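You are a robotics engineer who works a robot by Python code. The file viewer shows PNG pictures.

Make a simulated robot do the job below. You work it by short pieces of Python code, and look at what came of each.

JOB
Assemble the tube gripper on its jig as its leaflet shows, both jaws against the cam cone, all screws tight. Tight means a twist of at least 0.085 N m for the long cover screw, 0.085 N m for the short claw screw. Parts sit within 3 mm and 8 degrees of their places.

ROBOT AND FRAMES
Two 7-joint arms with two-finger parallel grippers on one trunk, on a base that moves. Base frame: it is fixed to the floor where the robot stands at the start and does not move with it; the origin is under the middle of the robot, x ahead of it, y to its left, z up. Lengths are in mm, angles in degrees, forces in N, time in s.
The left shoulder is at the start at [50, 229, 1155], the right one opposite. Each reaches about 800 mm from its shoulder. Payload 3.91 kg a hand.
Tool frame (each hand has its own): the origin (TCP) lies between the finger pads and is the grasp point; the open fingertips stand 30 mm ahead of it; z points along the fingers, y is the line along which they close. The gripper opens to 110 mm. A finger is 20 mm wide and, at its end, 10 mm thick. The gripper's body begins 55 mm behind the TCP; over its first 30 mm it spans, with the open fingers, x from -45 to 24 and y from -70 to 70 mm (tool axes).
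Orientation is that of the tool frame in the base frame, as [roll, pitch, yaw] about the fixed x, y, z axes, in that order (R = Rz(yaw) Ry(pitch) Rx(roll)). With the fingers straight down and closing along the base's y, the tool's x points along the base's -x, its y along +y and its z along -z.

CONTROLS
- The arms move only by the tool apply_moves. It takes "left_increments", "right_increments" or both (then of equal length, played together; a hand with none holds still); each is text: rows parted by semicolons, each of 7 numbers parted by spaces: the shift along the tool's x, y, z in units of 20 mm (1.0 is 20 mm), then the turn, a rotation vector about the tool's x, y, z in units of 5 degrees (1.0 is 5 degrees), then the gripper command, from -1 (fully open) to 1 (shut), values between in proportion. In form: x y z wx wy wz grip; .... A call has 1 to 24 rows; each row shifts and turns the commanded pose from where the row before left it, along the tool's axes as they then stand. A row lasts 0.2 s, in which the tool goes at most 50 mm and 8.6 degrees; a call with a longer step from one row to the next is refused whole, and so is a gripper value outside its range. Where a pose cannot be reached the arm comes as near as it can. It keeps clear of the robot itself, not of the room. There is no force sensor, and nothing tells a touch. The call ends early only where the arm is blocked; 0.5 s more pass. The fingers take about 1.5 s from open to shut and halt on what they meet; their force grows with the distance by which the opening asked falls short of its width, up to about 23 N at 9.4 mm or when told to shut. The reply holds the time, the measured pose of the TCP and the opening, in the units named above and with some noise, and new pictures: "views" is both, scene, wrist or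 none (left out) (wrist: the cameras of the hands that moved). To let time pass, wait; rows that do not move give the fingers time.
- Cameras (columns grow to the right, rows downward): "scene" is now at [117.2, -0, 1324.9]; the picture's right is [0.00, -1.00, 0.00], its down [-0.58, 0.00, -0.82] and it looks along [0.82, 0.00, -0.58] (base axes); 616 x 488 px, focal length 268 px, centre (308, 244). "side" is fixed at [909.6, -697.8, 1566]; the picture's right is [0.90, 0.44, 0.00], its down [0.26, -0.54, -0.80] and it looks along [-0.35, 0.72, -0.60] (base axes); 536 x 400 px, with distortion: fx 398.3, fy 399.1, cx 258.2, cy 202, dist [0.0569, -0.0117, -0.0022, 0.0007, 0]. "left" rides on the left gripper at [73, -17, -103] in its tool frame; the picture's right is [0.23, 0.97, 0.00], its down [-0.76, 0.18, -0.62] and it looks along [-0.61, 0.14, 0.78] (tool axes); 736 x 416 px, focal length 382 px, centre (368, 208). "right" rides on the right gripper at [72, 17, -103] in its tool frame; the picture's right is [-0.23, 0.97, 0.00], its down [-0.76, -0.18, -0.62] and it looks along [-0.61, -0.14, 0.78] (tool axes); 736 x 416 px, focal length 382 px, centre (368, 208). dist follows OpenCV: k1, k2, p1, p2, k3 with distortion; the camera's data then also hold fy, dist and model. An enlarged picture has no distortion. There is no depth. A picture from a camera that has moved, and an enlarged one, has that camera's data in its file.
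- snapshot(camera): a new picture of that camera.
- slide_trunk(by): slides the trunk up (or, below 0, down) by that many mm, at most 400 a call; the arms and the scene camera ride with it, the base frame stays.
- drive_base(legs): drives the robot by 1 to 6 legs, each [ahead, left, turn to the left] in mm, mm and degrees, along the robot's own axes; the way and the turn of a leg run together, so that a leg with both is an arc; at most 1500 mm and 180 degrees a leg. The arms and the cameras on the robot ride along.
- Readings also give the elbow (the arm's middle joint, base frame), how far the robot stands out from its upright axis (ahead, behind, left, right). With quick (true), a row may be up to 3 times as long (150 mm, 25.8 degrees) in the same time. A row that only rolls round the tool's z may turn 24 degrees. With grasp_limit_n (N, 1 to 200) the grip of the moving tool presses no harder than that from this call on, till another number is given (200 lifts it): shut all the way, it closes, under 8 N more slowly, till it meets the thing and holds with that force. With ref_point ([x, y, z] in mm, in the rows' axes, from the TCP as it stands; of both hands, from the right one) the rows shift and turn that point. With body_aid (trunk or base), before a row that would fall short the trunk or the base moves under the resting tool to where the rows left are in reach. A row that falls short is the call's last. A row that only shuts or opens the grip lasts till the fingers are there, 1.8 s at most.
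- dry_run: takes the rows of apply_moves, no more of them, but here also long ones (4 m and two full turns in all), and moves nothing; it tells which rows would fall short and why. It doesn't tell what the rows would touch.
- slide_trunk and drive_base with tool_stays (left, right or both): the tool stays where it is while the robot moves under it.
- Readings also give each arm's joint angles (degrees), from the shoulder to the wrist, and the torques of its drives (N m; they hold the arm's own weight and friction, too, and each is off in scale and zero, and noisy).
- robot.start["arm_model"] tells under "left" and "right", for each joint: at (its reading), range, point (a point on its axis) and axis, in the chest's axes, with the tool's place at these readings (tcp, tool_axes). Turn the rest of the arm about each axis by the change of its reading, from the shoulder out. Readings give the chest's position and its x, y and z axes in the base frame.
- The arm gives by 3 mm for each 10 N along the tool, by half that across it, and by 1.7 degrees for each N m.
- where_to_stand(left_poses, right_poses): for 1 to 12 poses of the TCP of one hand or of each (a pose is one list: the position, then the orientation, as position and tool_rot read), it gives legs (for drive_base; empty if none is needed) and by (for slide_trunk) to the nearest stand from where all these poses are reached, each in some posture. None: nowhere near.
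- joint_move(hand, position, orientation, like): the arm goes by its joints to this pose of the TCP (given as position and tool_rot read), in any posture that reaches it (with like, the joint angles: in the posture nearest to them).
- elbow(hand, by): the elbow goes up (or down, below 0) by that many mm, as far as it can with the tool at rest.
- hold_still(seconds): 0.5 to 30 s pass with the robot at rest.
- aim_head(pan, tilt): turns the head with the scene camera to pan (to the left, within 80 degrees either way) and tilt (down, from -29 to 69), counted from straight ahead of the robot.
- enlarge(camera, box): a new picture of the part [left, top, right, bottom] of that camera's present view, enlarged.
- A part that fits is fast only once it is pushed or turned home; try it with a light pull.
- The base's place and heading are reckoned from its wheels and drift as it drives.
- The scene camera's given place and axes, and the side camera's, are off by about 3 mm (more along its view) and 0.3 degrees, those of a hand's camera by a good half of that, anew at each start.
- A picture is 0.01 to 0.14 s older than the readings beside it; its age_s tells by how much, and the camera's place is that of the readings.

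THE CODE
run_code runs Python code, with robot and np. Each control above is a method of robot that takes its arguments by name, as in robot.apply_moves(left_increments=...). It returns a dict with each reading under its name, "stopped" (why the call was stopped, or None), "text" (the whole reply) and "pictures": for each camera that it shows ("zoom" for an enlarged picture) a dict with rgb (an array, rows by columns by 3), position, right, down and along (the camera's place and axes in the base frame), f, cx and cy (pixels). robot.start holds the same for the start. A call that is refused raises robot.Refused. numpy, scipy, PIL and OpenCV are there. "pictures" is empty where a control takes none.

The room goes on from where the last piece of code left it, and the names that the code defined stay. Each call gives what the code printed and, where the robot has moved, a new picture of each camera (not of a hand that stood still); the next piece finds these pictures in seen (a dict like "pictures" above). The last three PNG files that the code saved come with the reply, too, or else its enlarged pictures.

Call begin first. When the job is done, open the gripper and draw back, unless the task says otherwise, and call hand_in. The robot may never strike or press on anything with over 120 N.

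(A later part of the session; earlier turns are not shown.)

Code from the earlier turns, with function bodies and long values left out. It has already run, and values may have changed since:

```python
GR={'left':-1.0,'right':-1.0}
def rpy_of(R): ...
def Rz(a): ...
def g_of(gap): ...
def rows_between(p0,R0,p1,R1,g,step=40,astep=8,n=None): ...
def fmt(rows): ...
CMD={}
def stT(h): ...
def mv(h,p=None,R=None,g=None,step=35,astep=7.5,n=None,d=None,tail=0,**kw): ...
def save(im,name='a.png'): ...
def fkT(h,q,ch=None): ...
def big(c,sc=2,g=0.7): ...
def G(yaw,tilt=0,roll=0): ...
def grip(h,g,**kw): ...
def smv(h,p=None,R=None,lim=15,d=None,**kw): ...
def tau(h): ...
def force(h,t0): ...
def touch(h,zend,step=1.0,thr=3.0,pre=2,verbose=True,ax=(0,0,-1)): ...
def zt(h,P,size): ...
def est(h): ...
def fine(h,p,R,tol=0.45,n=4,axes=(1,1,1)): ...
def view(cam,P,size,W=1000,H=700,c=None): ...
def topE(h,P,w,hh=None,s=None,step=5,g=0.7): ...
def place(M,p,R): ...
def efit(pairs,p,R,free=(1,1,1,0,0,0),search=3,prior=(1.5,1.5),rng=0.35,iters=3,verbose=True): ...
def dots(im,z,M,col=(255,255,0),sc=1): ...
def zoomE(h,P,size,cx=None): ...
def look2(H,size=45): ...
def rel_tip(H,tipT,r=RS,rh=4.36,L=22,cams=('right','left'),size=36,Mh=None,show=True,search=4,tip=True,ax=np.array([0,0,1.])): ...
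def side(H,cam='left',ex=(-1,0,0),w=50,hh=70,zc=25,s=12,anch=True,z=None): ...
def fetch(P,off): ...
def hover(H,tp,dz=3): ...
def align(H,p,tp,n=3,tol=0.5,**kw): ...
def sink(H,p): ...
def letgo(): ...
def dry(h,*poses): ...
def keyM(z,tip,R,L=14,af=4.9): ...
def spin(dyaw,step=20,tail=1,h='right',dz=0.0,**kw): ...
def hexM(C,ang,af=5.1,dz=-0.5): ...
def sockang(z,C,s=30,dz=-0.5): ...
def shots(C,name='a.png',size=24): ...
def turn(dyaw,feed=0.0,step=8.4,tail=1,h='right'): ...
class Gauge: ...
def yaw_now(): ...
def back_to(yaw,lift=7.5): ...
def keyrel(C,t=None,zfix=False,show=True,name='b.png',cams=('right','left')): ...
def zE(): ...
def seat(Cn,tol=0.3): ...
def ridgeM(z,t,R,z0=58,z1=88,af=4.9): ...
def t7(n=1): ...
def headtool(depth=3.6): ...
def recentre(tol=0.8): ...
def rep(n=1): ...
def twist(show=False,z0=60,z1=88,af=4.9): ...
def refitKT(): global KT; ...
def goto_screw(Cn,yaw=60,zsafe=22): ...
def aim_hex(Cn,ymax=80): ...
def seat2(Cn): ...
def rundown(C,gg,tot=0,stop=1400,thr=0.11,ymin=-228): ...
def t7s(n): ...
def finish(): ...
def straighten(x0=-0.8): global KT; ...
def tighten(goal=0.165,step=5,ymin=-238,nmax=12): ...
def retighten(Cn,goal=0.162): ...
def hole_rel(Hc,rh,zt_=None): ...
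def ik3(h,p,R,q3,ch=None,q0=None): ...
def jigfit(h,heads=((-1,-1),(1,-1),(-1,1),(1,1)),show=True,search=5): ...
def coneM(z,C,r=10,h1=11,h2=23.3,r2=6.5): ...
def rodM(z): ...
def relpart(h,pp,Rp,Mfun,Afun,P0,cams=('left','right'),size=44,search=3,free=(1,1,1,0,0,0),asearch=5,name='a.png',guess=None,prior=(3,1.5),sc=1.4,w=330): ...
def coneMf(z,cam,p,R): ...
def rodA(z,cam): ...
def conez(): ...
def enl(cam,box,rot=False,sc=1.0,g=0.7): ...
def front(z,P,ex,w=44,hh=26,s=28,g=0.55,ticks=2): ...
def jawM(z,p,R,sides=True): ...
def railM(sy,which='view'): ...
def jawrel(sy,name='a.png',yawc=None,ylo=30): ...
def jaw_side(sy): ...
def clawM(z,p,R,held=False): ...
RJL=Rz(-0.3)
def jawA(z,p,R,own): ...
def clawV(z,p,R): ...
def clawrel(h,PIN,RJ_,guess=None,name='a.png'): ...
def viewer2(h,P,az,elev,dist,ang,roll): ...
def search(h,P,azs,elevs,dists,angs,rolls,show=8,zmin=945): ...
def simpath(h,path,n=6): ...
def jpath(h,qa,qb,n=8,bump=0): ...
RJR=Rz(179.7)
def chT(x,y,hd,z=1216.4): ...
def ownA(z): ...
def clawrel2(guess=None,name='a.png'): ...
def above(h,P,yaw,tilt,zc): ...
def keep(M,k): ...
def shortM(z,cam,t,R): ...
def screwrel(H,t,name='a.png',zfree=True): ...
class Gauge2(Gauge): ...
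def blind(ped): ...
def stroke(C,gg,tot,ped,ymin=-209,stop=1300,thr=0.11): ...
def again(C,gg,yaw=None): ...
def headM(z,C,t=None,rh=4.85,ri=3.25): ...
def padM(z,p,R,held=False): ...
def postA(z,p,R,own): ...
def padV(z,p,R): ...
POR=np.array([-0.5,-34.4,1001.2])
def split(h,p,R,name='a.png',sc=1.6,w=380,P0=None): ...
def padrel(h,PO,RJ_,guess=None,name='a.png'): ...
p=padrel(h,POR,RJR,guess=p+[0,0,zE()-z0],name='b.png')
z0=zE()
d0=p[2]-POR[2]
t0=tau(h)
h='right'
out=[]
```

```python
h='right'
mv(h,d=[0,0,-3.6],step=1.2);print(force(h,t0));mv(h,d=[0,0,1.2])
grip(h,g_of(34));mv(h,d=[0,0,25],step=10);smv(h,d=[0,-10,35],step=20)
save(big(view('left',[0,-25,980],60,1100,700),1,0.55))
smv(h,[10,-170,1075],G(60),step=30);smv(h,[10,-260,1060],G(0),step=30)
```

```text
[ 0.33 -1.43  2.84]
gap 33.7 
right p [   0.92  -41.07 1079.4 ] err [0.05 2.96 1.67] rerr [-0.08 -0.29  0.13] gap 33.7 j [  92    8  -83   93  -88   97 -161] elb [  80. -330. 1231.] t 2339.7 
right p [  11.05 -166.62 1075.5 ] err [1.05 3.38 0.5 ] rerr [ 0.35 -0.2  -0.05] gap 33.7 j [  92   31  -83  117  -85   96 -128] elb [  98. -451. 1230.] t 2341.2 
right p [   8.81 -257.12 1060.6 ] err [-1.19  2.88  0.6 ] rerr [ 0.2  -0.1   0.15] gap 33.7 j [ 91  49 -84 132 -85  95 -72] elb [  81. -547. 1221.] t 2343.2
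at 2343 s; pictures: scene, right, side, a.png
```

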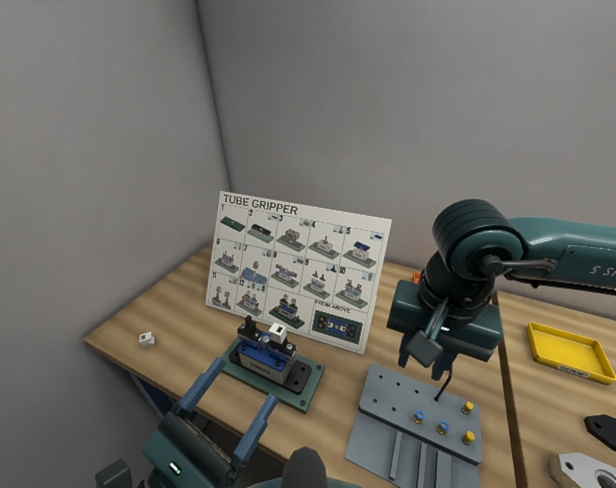

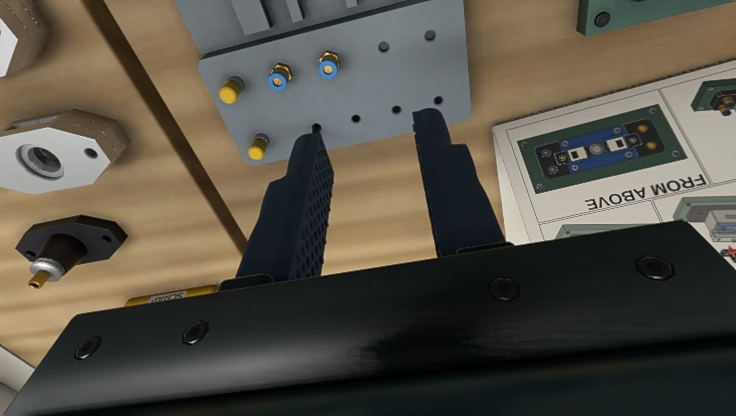

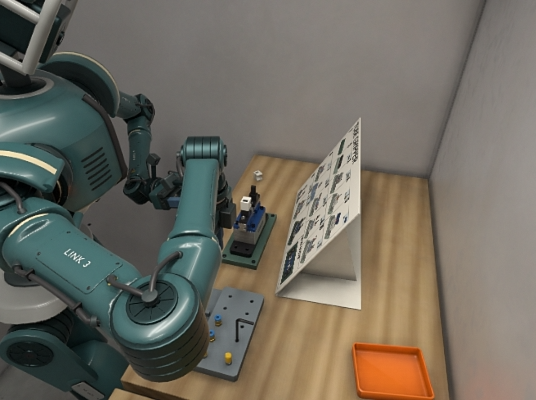

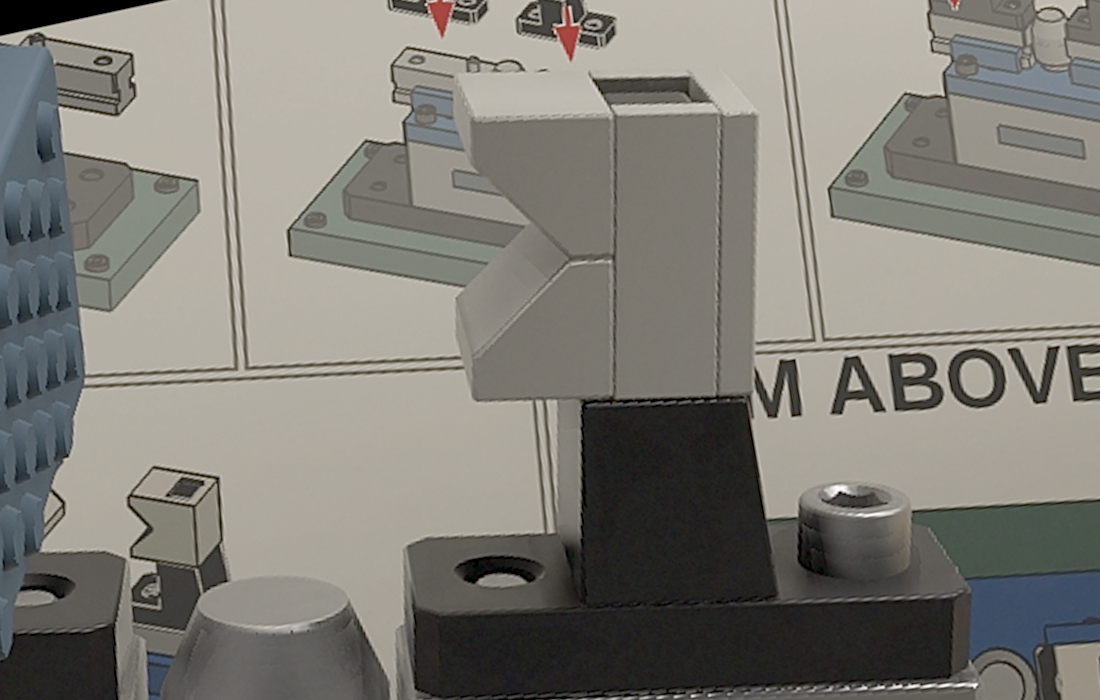

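```python
h='left'
qs=[[89,73,-77,127,-84,99,-31],[83,80,-73,129,-86,69,-32],[76,82,-74,131,-90,35,-34],[70,83,-76,132,-94,12,-35],[64,84,-79,133,-98,-12,-36],[57,85,-84,134,-102,-32,-37],[46,85,-94,135,-107,-52,-38],[36,80,-100,132,-104,-60,-42]]
LP25=[fkT(h,np.array(q,float))[:2] for q in qs]
simpath(h,LP25[::-1]);r=dry(h,*LP25[::-1])
a=big(view('scene',[-60,289,862],70,700,600),1,0.8);b=big(view('side',[-60,289,862],70,700,600),1,0.8)
save(np.hstack([a,b]))
```

```text
[-141.   70. 1019.] [  35.   80.  -99.  132. -104.  -60.  -42.] 0.0 {'leaf': (243, 'fing'), 'wallL': (115, 'upper'), 'wallB': (558, 'fing'), 'other': (185, 'fing/fing')} 914 elb [-493.  267. 1157.]
[-113.   80. 1094.] [  44.   85.  -92.  135. -107.  -52.  -38.] 0.0 {'leaf': (257, 'fing'), 'wallL': (113, 'upper'), 'wallB': (540, 'fing'), 'other': (238, 'fing/body')} 937 elb [-502.  269. 1185.]
[ -62.   91. 1149.] [  55.   85.  -82.  134. -102.  -32.  -37.] 0.0 {'leaf': (254, 'fing'), 'wallL': (110, 'upper'), 'wallB': (487, 'fing'), 'other': (232, 'fing/body')} 995 elb [-495.  272. 1194.]
[ -37.   93. 1158.] [ 62.  84. -77. 133. -98. -12. -36.] 0.0 {'leaf': (232, 'fing'), 'wallL': (107, 'upper'), 'wallB': (456, 'fing'), 'other': (233, 'fing/body')} 1062 elb [-487.  275. 1199.]
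[ -31.   99. 1139.] [ 76.  83. -82. 132. -94.  11. -35.] 0.1 {'leaf': (208, 'fing'), 'wallL': (105, 'upper'), 'wallB': (443, 'fing'), 'other': (236, 'fing/body')} 1098 elb [-480.  277. 1208.]
[ -44.  112. 1123.] [ 81.  82. -79. 131. -90.  34. -34.] 0.0 {'leaf': (203, 'fing'), 'wallL': (103, 'upper'), 'wallB': (445, 'fing'), 'other': (250, 'fing/body')} 1079 elb [-474.  279. 1213.]
[ -97.  144. 1097.] [ 88.  80. -78. 129. -86.  68. -32.] 0.0 {'leaf': (207, 'fing'), 'wallL': (101, 'upper'), 'wallB': (461, 'fing'), 'other': (278, 'fing/body')} 1054 elb [-464.  281. 1220.]
[-154.  160. 1085.] [ 92.  73. -81. 127. -84.  98. -31.] 0.0 {'leaf': (232, 'fing'), 'wallL': (96, 'upper'), 'wallB': (514, 'fing'), 'other': (295, 'cam/body')} 1051 elb [-426.  286. 1227.]
every row is in reach
at 2343 s; pictures: scene, side, a.png
```

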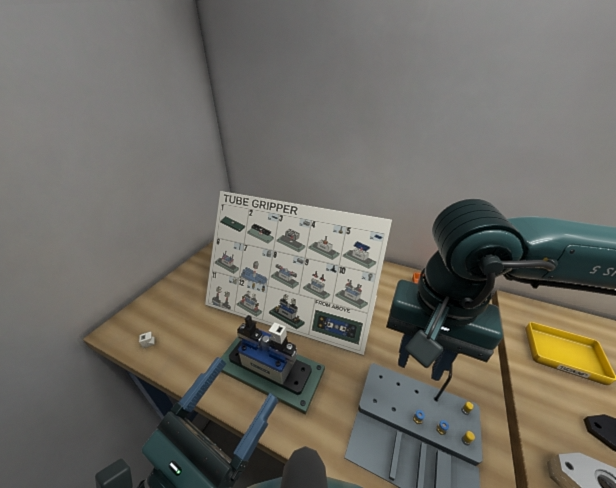

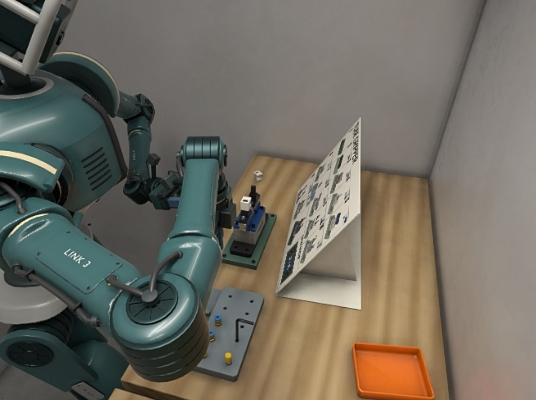

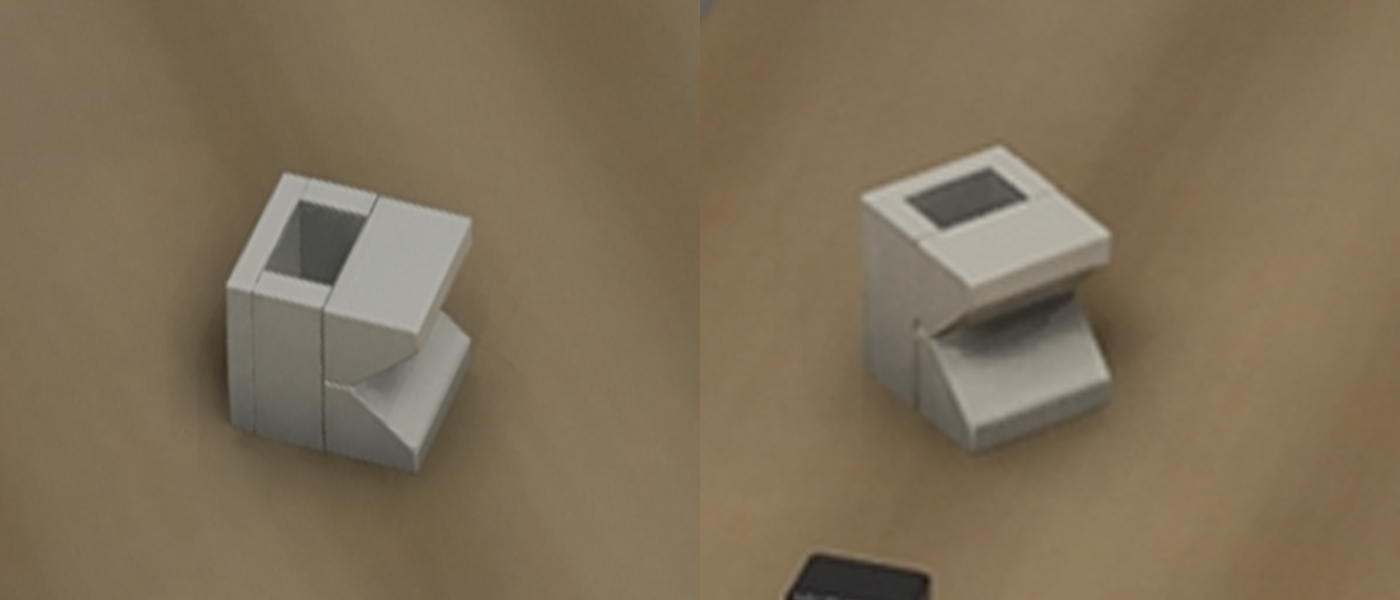

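```python
h='left'
grip(h,g_of(40))
for p,R in LP25[::-1]: mv(h,p,R,step=25,astep=6)
stT(h)
path=[([-90,250,1020],G(200)),([-60,289,990],G(318)),([-60,289,890],G(318)),([-60,289,1060],G(318)),([0,35,1070],G(270)),([0,35,1015],G(270))]
simpath(h,path);r=dry(h,*path)
```

```text
gap 40.2 
left p [-154.25  162.28 1085.8 ] err [0.24 2.03 0.92] rerr [-0.03 -0.11 -0.29] gap 40.2 j [ 86  73 -74 127 -85 100 -32] elb [-426.  286. 1220.] t 2356.2 
[ -90  250 1020] [ 79.  66. -79. 102. -94.  93.  31.] 0.0 {'leaf': (205, 'fing'), 'wallL': (95, 'upper'), 'wallB': (466, 'cam'), 'other': (315, 'cam/body')} 987 elb [-388.  287. 1198.]
[-60 289 990] [ 76.  60. -78.  88. -97.  90. 141.] 0.0 {'leaf': (163, 'fing'), 'wallL': (62, 'cam'), 'wallB': (470, 'back'), 'other': (322, 'upper/cam')} 957 elb [-361.  283. 1183.]
[-60 289 890] [  67.   57.  -81.   83. -101.   77.  139.] 0.0 {'leaf': (128, 'fing'), 'wallL': (85, 'cam'), 'wallB': (470, 'back'), 'other': (322, 'upper/cam')} 857 elb [-352.  275. 1150.]
[ -60  289 1060] [ 83.  60. -75.  89. -94.  99. 141.] 0.0 {'leaf': (134, 'fing'), 'wallL': (85, 'cam'), 'wallB': (470, 'back'), 'other': (322, 'upper/cam')} 885 elb [-357.  284. 1205.]
[   0   35 1070] [ 85.  33. -77. 104. -92. 101. 135.] 0.0 {'leaf': (147, 'fing'), 'wallL': (100, 'upper'), 'wallB': (410, 'body'), 'other': (189, 'back/body')} 1029 elb [-222.  229. 1203.]
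[   0   35 1015] [ 80.  33. -81. 104. -97.  96. 134.] 0.0 {'leaf': (120, 'fing'), 'wallL': (152, 'upper'), 'wallB': (410, 'body'), 'other': (189, 'back/body')} 982 elb [-227.  230. 1177.]
every row is in reach
at 2356 s; pictures: scene, left, side
```

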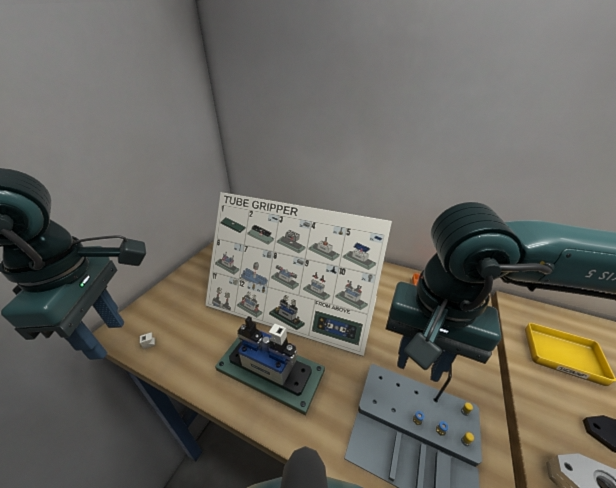

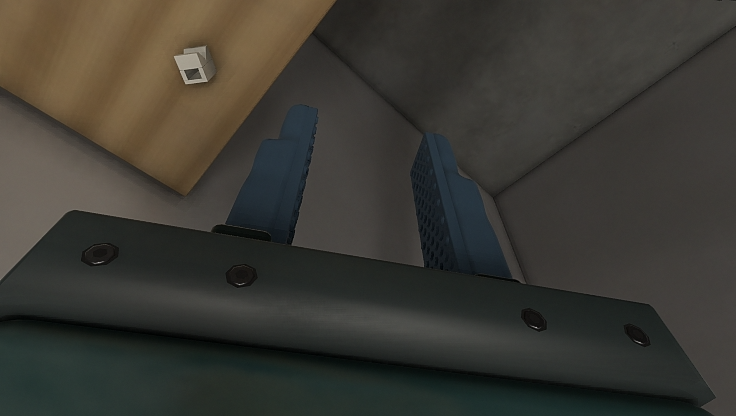

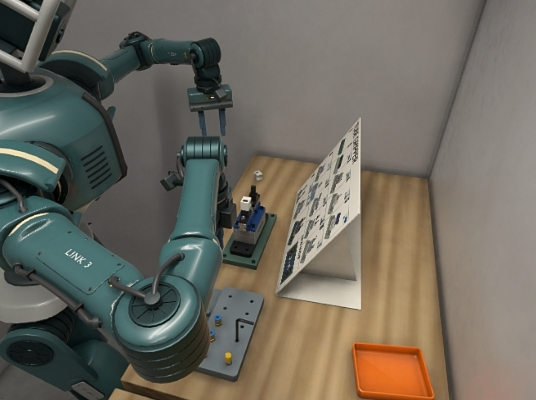

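```python
h='left'
smv(h,[-100,200,1040],G(210),step=30);smv(h,[-70,240,1000],G(318),step=30)
smv(h,[-62,288,955],G(318),step=20)
im,z=topE(h,[-60,289,874],56,s=14,step=2,g=0.9)
save(im)
```

```text
left p [ -98.94  201.41 1039.1 ] err [ 1.06  1.41 -0.9 ] rerr [-0.04 -0.14 -0.35] gap 40.2 j [ 80  66 -77 112 -92  95  50] elb [-384.  285. 1203.] t 2359.2 
left p [-69.56 242.25 999.5 ] err [ 0.44  2.25 -0.5 ] rerr [-0.01  0.14 -0.05] gap 40.2 j [ 75  61 -77  99 -97  91 150] elb [-363.  282. 1190.] t 2362.6 
left p [-61.8  288.61 954.  ] err [ 0.2   0.61 -1.  ] rerr [ 0.22 -0.06 -0.15] gap 40.2 j [ 72  60 -78  88 -99  86 140] elb [-361.  284. 1168.] t 2363.9
at 2364 s; pictures: scene, left, side, a.png
```

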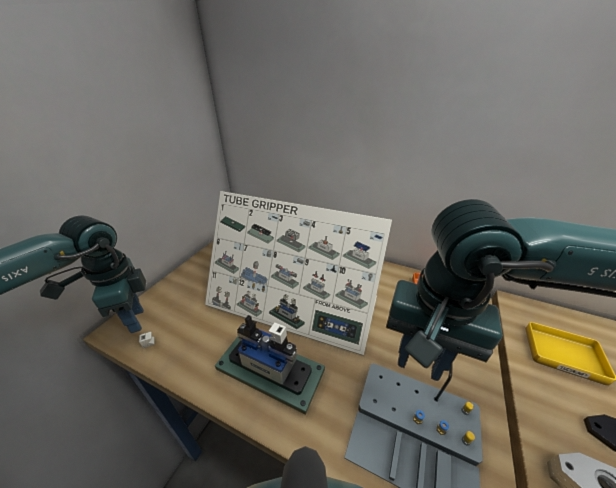

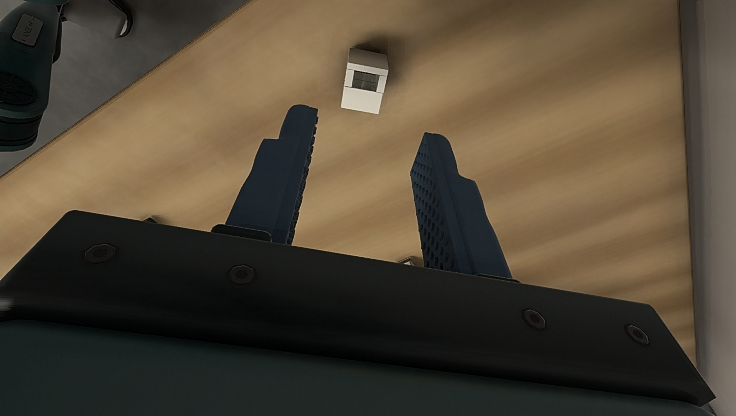

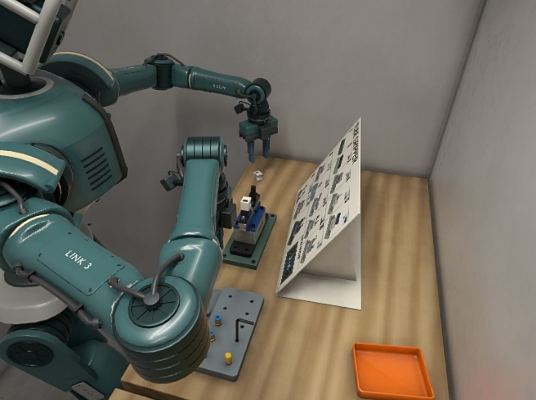

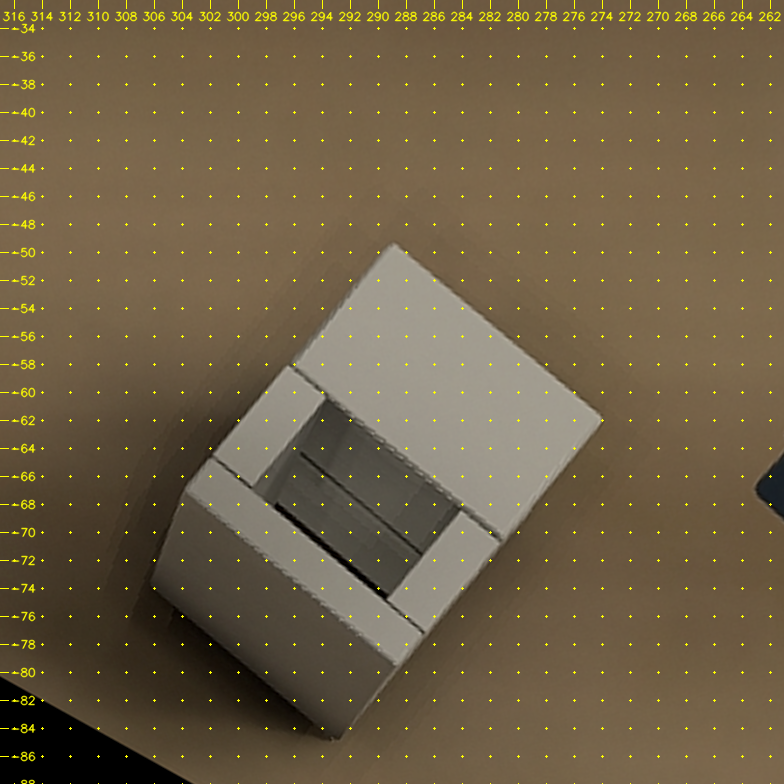

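```python
h='left'
PP=np.array([-67.6,291.5,850.3]);RP_=Rz(49.6)
R=G(319.6);pg=PP+RP_@[0,-2,10]-R@[0,0,30]
grip(h,g_of(34))
smv(h,pg+[0,0,32],R,step=12);fine(h,pg+[0,0,26],R,tol=0.7,n=2)
z=zoomE(h,PP+[0,0,15],50)
efit([(z,padM(z,PP,RP_))],PP,RP_,free=(1,1,1,0,0,1),search=3,prior=(3,3))
PP,RP_=efit([(z,padM(z,PP,RP_))],PP,RP_,free=(1,1,0,0,0,1),search=3,prior=(3,3))
im0=big(z,1.4,0.7);dots(im0,z,place(padM(z,PP,RP_),PP,RP_),sc=1.4)
R=G(rpy_of(RP_)[2]-90);pg=PP+RP_@[0,-2,10]-R@[0,0,30]
pe,Re=est(h);mv(h,CMD[h][0]+pg+[0,0,5]-pe,R@Re.T@CMD[h][1],step=8,tail=1)
mv(h,d=pg-est(h)[0],step=4,tail=1);print(est(h)[0]-pg)
grip(h,1);pe,Re=est(h);pad_p=(PP-pe)@Re;pad_R=Re.T@RP_;print(pad_p,rpy_of(pad_R))
mv(h,d=[0,0,20],step=7);smv(h,d=[0,-20,70],step=20)
z=zt(h,pad_p+pad_R@[0,0,12],44)
pad_p,pad_R=efit([(z,padM(z,pad_p,pad_R,True))],pad_p,pad_R,free=(1,1,1,0,1,0),search=2,prior=(1,0.7))
im=big(z,1.4,0.7);dots(im,z,place(padM(z,pad_p,pad_R,True),pad_p,pad_R),sc=1.4);save(np.vstack([im0,im]))
```

```text
gap 34.2 
left p [-62.74 290.38 921.9 ] err [ 3.33  0.17 -0.4 ] rerr [ 0.09 -0.21 -0.15] gap 34.2 j [  69   59  -79   86 -100   82  141] elb [-362.  282. 1159.] t 2365.9 
fine left err [-0.82 -0.17 -0.28] [ 0.05 -0.19  0.28]
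efit [-66.52 291.79 848.96] [ 0.    0.   49.82] q 0.70
efit [-67.1  291.98 850.3 ] [ 0.    0.   49.66] q 0.48
[-0.35 -0.18  0.1 ]
gap 19.6 
[ 2.13  0.44 39.97] [179.79   0.35  89.77]
left p [-64.66 269.83 980.9 ] err [2.32 0.51 0.29] rerr [ 0.   -0.02 -0.3 ] gap 19.6 j [ 73  61 -76  92 -98  90 145] elb [-367.  279. 1176.] t 2372.7 
efit [ 2.13 -0.01 40.55] [179.89   0.35  89.77] q 0.73
at 2373 s; pictures: scene, left, side, a.png
```

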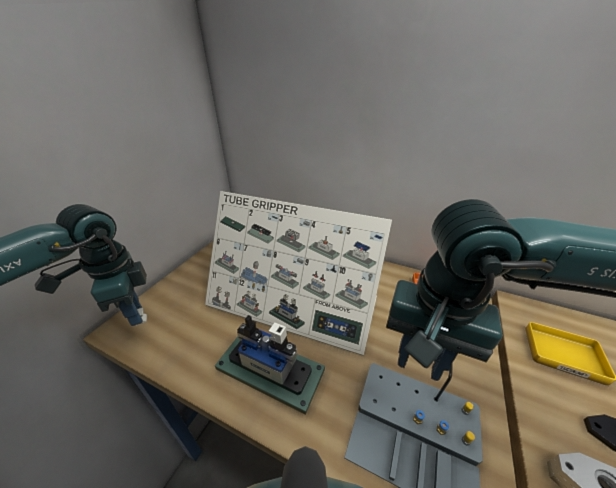

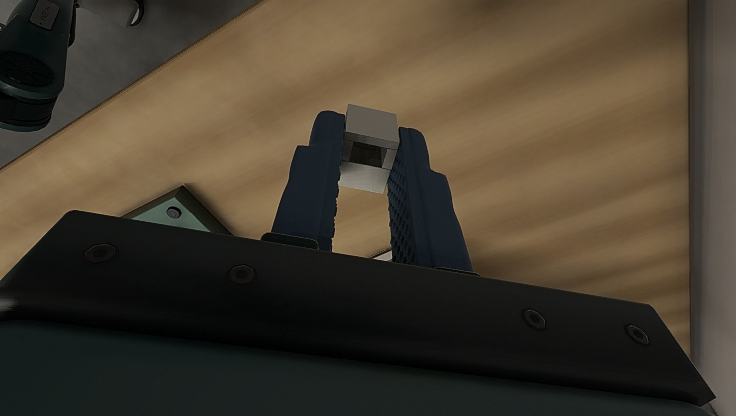

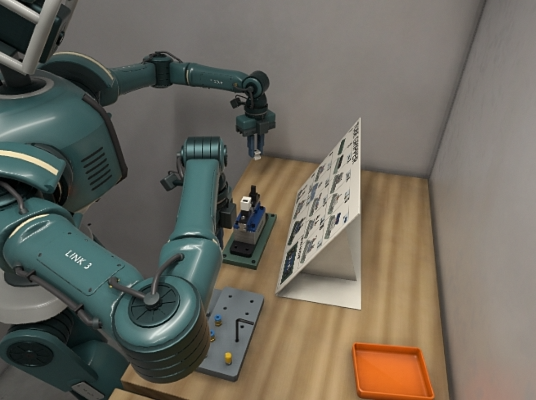

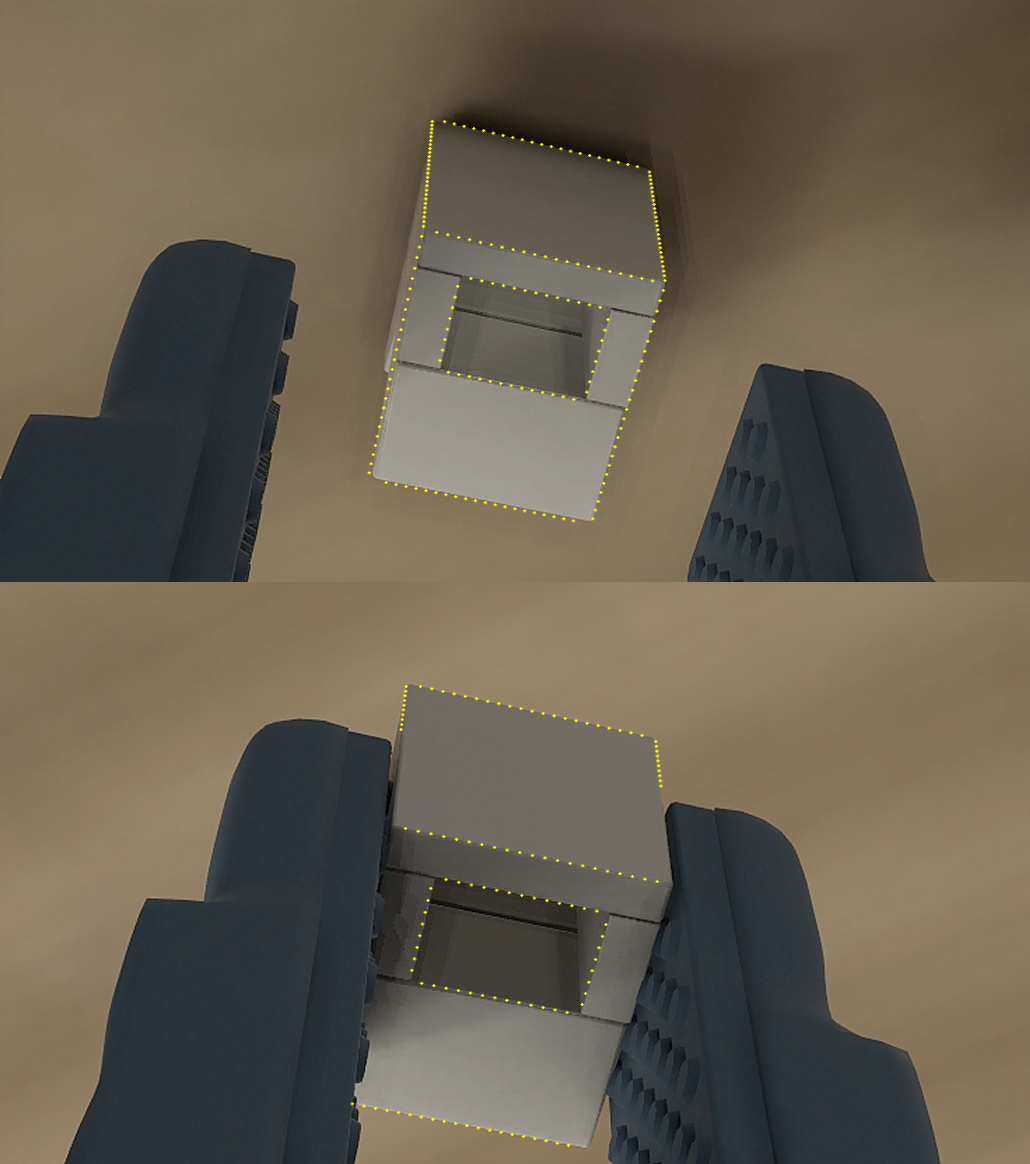

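```python
o=search('right',[0,33,995],[25,35,45,55],[14,24],[230,270],[29],[0,-40,40,-80,80],show=12,zmin=960)
for it in o[:12]:
    p,R=viewer2('right',[0,33,995],*it[1]);r=robot.dry_run(right_increments=fmt(rows_between(CMD['right'][0],CMD['right'][1],np.array([-20,-160,1070.]),G(30,25),GR['right'],step=150,astep=60)+rows_between(np.array([-20,-160,1070.]),G(30,25),p,R,GR['right'],step=150,astep=60)))
    print(it[1],r['text'][:130])
```

```text
47 ((25, 14, 230, 29, 0), 202, array([  95.,  -10., -103.,  116., -130.,  104.,  -55.]), array([ -81.,  -24., 1033.]))
48 ((25, 14, 230, 29, 40), 183, array([  83.,    1., -106.,  127., -158.,   98.,  -25.]), array([ -83.,  -29., 1019.]))
50 ((35, 14, 230, 29, 0), 188, array([  94.,   -2., -103.,  123., -136.,   98.,  -63.]), array([ -70.,  -37., 1033.]))
50 ((25, 14, 270, 29, 0), 225, array([  96.,  -14., -101.,  119., -125.,  108.,  -49.]), array([-117.,  -40., 1043.]))
51 ((25, 24, 230, 29, 0), 205, array([  96.,   -6.,  -97.,  113., -120.,   99.,  -62.]), array([ -74.,  -20., 1050.]))
51 ((25, 24, 230, 29, 40), 185, array([  80.,    6.,  -94.,  126., -147.,   95.,  -33.]), array([ -77.,  -27., 1037.]))
51 ((35, 14, 230, 29, 40), 182, array([  96.,    7., -114.,  132., -158.,   81.,  -21.]), array([ -70.,  -43., 1019.]))
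51 ((45, 14, 230, 29, 0), 173, array([  92.,    7., -103.,  129., -142.,   91.,  -74.]), array([ -57.,  -48., 1033.]))
52 ((25, 14, 270, 29, 40), 177, array([  80.,   -3., -104.,  131., -158.,  107.,  -24.]), array([-118.,  -46., 1029.]))
52 ((35, 14, 270, 29, 0), 209, array([  95.,   -5., -102.,  128., -133.,  104.,  -57.]), array([-102.,  -59., 1043.]))
53 ((35, 24, 230, 29, 0), 191, array([  95.,    1.,  -97.,  119., -124.,   94.,  -71.]), array([ -64.,  -32., 1050.]))
53 ((35, 24, 230, 29, 40), 191, array([  77.,   14.,  -91.,  130., -148.,   86.,  -46.]), array([ -66.,  -40., 1037.]))
(25, 14, 230, 29, 0) every row is in reach
(25, 14, 230, 29, 40) every row is in reach
(35, 14, 230, 29, 0) every row is in reach
(25, 14, 270, 29, 0) right hand would fall short: row 3 (row 3: the arm would meet the robot's body; short by 21.0 mm and 3.0 degrees; the last pose is
(25, 24, 230, 29, 0) every row is in reach
(25, 24, 230, 29, 40) every row is in reach
(35, 14, 230, 29, 40) every row is in reach
(45, 14, 230, 29, 0) every row is in reach
(25, 14, 270, 29, 40) right hand would fall short: row 3 (row 3: the arm would meet the robot's body; short by 31.0 mm and 10.0 degrees; the last pose i
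(35, 14, 270, 29, 0) right hand would fall short: row 2 (row 2: the arm would meet the robot's body; short by 7.0 mm and 1.0 degrees; the last pose is 
(35, 24, 230, 29, 0) every row is in reach
(35, 24, 230, 29, 40) every row is in reach
at 2373 s; pictures: scene, side
```

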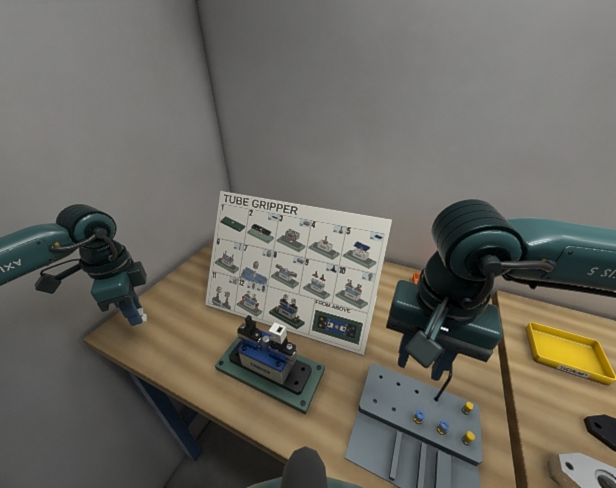

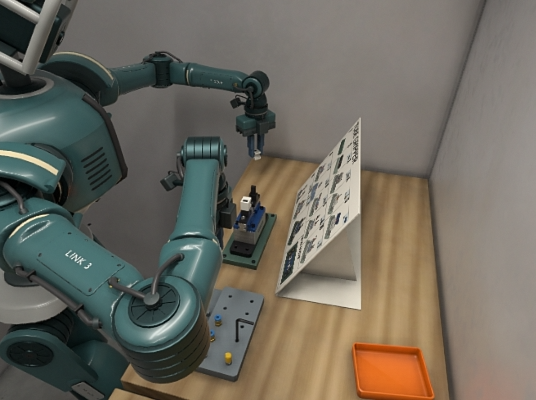

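```python
grip('right',g_of(60))
pv,Rv=viewer2('right',[0,33,995],25,15,238,29,0)
smv('right',[-25,-160,1070],G(30,25),step=25);smv('right',pv,Rv,step=20)
h='left';POL=np.array([0.2,33.0,1001.2])
Rt=RJL@pad_R.T;pt=POL-Rt@pad_p;print(pt,rpy_of(Rt))
path=[([-20,170,1075],Rt),(pt+[0,0,30],Rt),(pt+[0,0,-24],Rt)]
simpath(h,path);r=dry(h,*path)
```

```text
gap 59.8 
right p [ -25.53 -158.43 1069.5 ] err [-0.53  1.57 -0.5 ] rerr [0.08 0.05 0.09] gap 59.8 j [  94   27  -88  136 -109   96  -77] elb [ 102. -429. 1238.] t 2375.6 
right p [ -87.56  -24.27 1038.  ] err [0.25 2.54 1.07] rerr [-0.08  0.18 -0.15] gap 59.8 j [  98  -11 -104  116 -126  101  -52] elb [  28. -240. 1260.] t 2377.6 
[   0.44   30.79 1041.74] [-179.65   -0.11   89.47]
[ -20  170 1075] [ 84.  49. -74.  98. -92. 102. 113.] 0.0 {'leaf': (163, 'fing'), 'wallL': (101, 'upper'), 'wallB': (429, 'body'), 'other': (105, 'upper/wrist')} 963 elb [-296.  268. 1205.]
[   0.   31. 1072.] [ 84.  32. -76. 104. -92. 102. 135.] 0.0 {'leaf': (157, 'fing'), 'wallL': (118, 'upper'), 'wallB': (409, 'body'), 'other': (57, 'fing/fing')} 1038 elb [-218.  226. 1201.]
[   0.   31. 1018.] [ 79.  33. -79. 104. -98.  97. 134.] 0.0 {'leaf': (131, 'fing'), 'wallL': (155, 'upper'), 'wallB': (409, 'body'), 'other': (52, 'body/fing')} 984 elb [-224.  227. 1175.]
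every row is in reach
at 2378 s; pictures: scene, right, side
```

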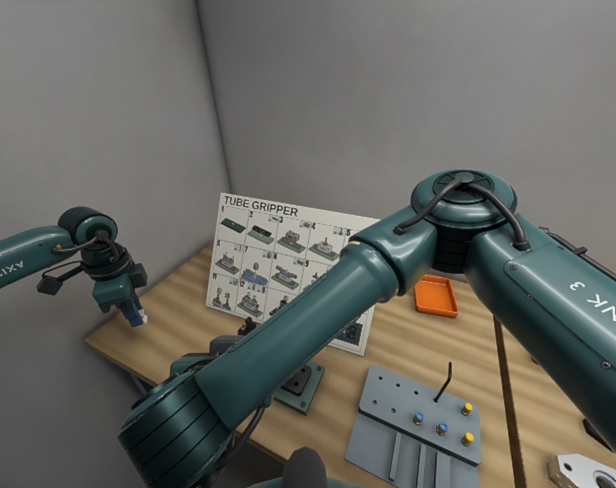

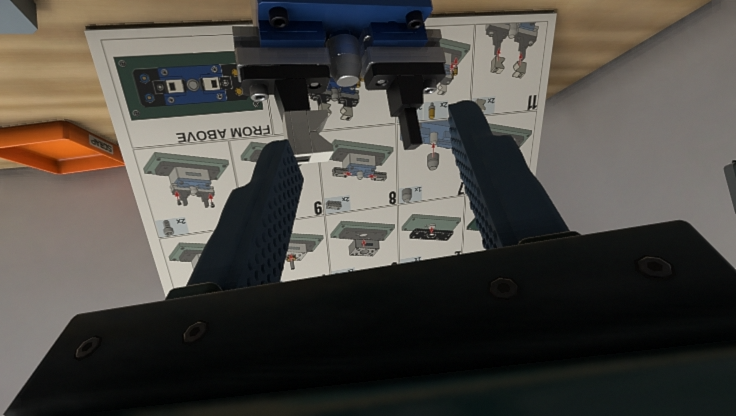

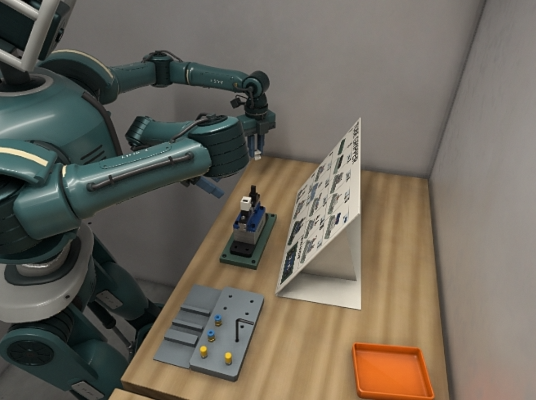

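```python
h='left'
for p,R in path[:2]: smv(h,p,R,step=25)
fine(h,pt+[0,0,20],Rt,tol=0.7,n=2)
mv(h,d=[0,0,-14],step=6,tail=1)
p=padrel(h,POL,RJL)
```

```text
left p [ -19.91  170.37 1073.1 ] err [ 0.09  0.37 -1.9 ] rerr [ 0.29 -0.15 -0.02] gap 19.6 j [ 83  48 -73  98 -93 102 113] elb [-297.  268. 1202.] t 2379.6 
left p [   0.3    31.95 1069.7 ] err [-0.14  1.16 -2.04] rerr [ 0.29 -0.15  0.08] gap 19.6 j [ 85  32 -77 104 -92 102 135] elb [-220.  229. 1202.] t 2381.3 
fine left err [ 0.45 -0.09  0.83] [ 0.46 -0.02  0.33]
pad-post [1.44 0.29 7.34] own y -0.07 q 0.62 0.76  [0.8 0.8 0.9] q 0.82 [-3.1 -1.4 -0.7] q 0.48
at 2384 s; pictures: scene, left, side, a.png
```

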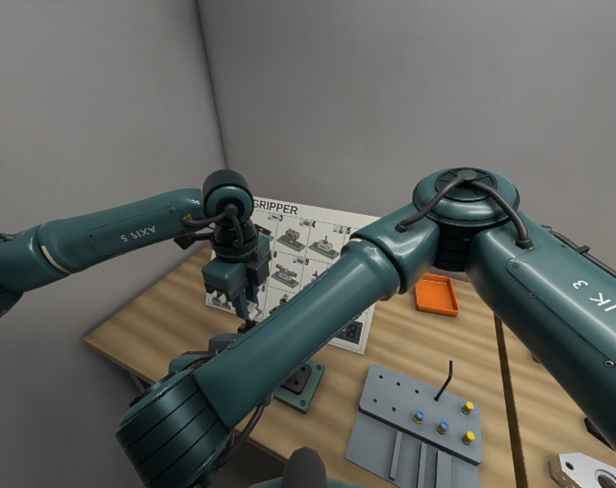

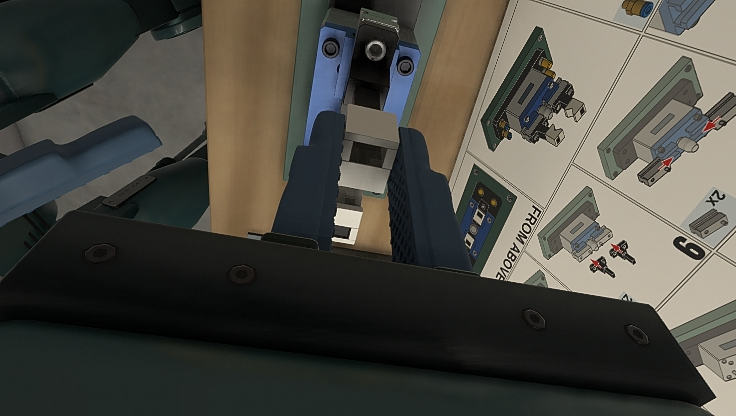

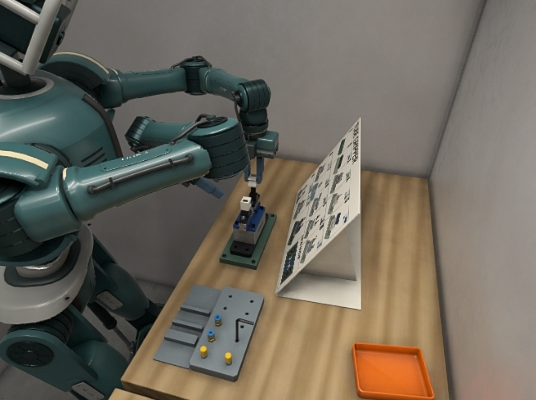

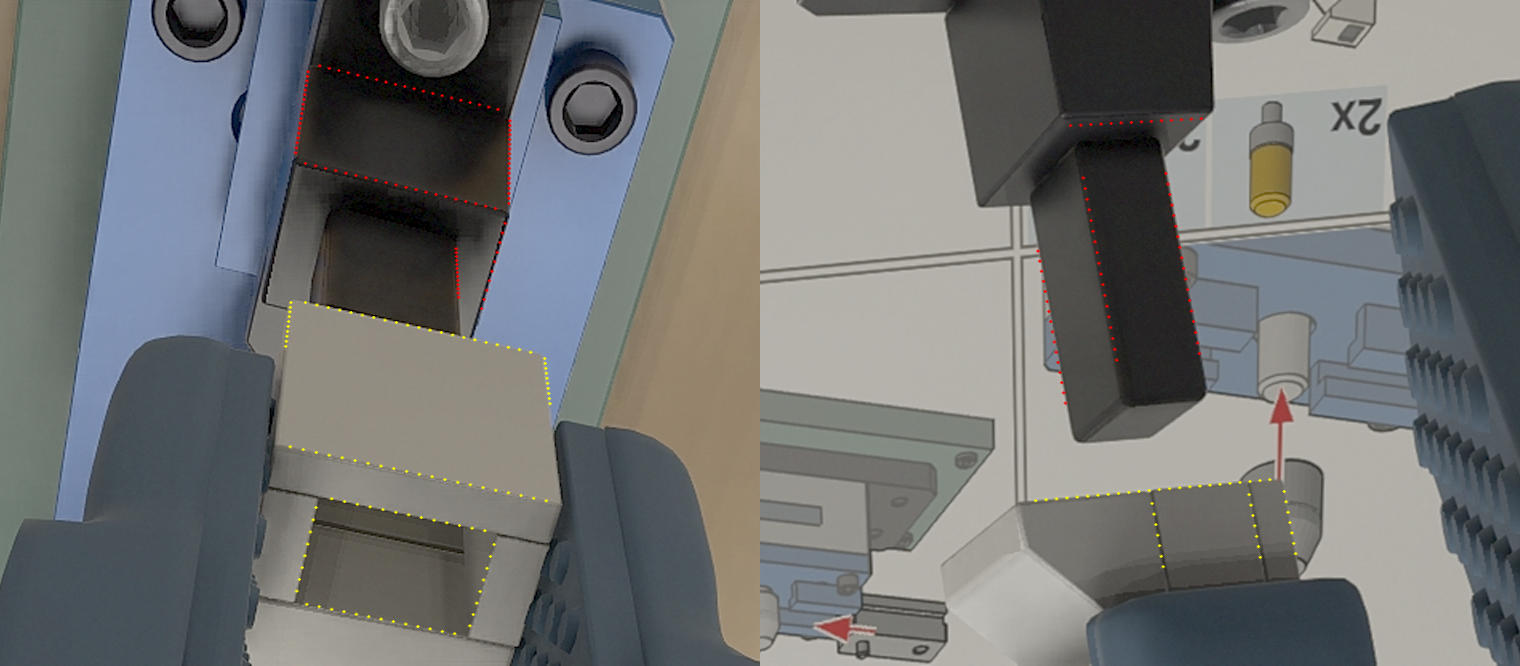

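```python
h='left'
def zH(h): return est(h)[0][2]
e=np.array([-1.3,-0.2,-4.3]);mv(h,d=e,step=3,tail=1);p=padrel(h,POL,RJL,guess=p+e)
e=(POL-p)*[0.7,0.7,0]+[0,0,-(p[2]-POL[2]-1.3)];mv(h,d=e,tail=1);p=padrel(h,POL,RJL,guess=p+e)
e=(POL-p)*[0.6,0.6,0]
if np.abs(e).max()>0.25: mv(h,d=e,tail=1);p=padrel(h,POL,RJL,guess=p+e)
z0=zH(h);hit=touch(h,p[2]-POL[2]+5,step=0.8,thr=3.0);print('pad bottom vs post top',p[2]-POL[2]+zH(h)-z0)
p=padrel(h,POL,RJL,guess=p+[0,0,zH(h)-z0],name='b.png')
```

```text
pad-post [ 0.32 -0.07  3.49] own y 0.07 q 0.62 0.67  [ 1.2  0.6 -0.1] q 0.71 [-3.5 -1.6 -1.2] q 0.52
pad-post [0.23 0.08 2.08] own y -0.27 q 0.60 0.67  [0.3 0.4 1.2] q 0.66 [-3.2 -1.4 -0.1] q 0.53
touch False cmd [  -0.53   28.82 1036.55] fk [  -0.06   29.42 1035.91] F [-0.8 -1.8 -1.  -0.3 -1.5 -0.1 -1.3 -0.1  0.1]
pad bottom vs post top -4.626026018657285
pad-post [ 0.3   0.15 -6.  ] own y -0.43 q 0.63 0.62  [0.7 0.8 0. ] q 0.74 [ 3.6  2.5 -2.8] q 0.58
at 2389 s; pictures: scene, left, side, a.png, b.png
```

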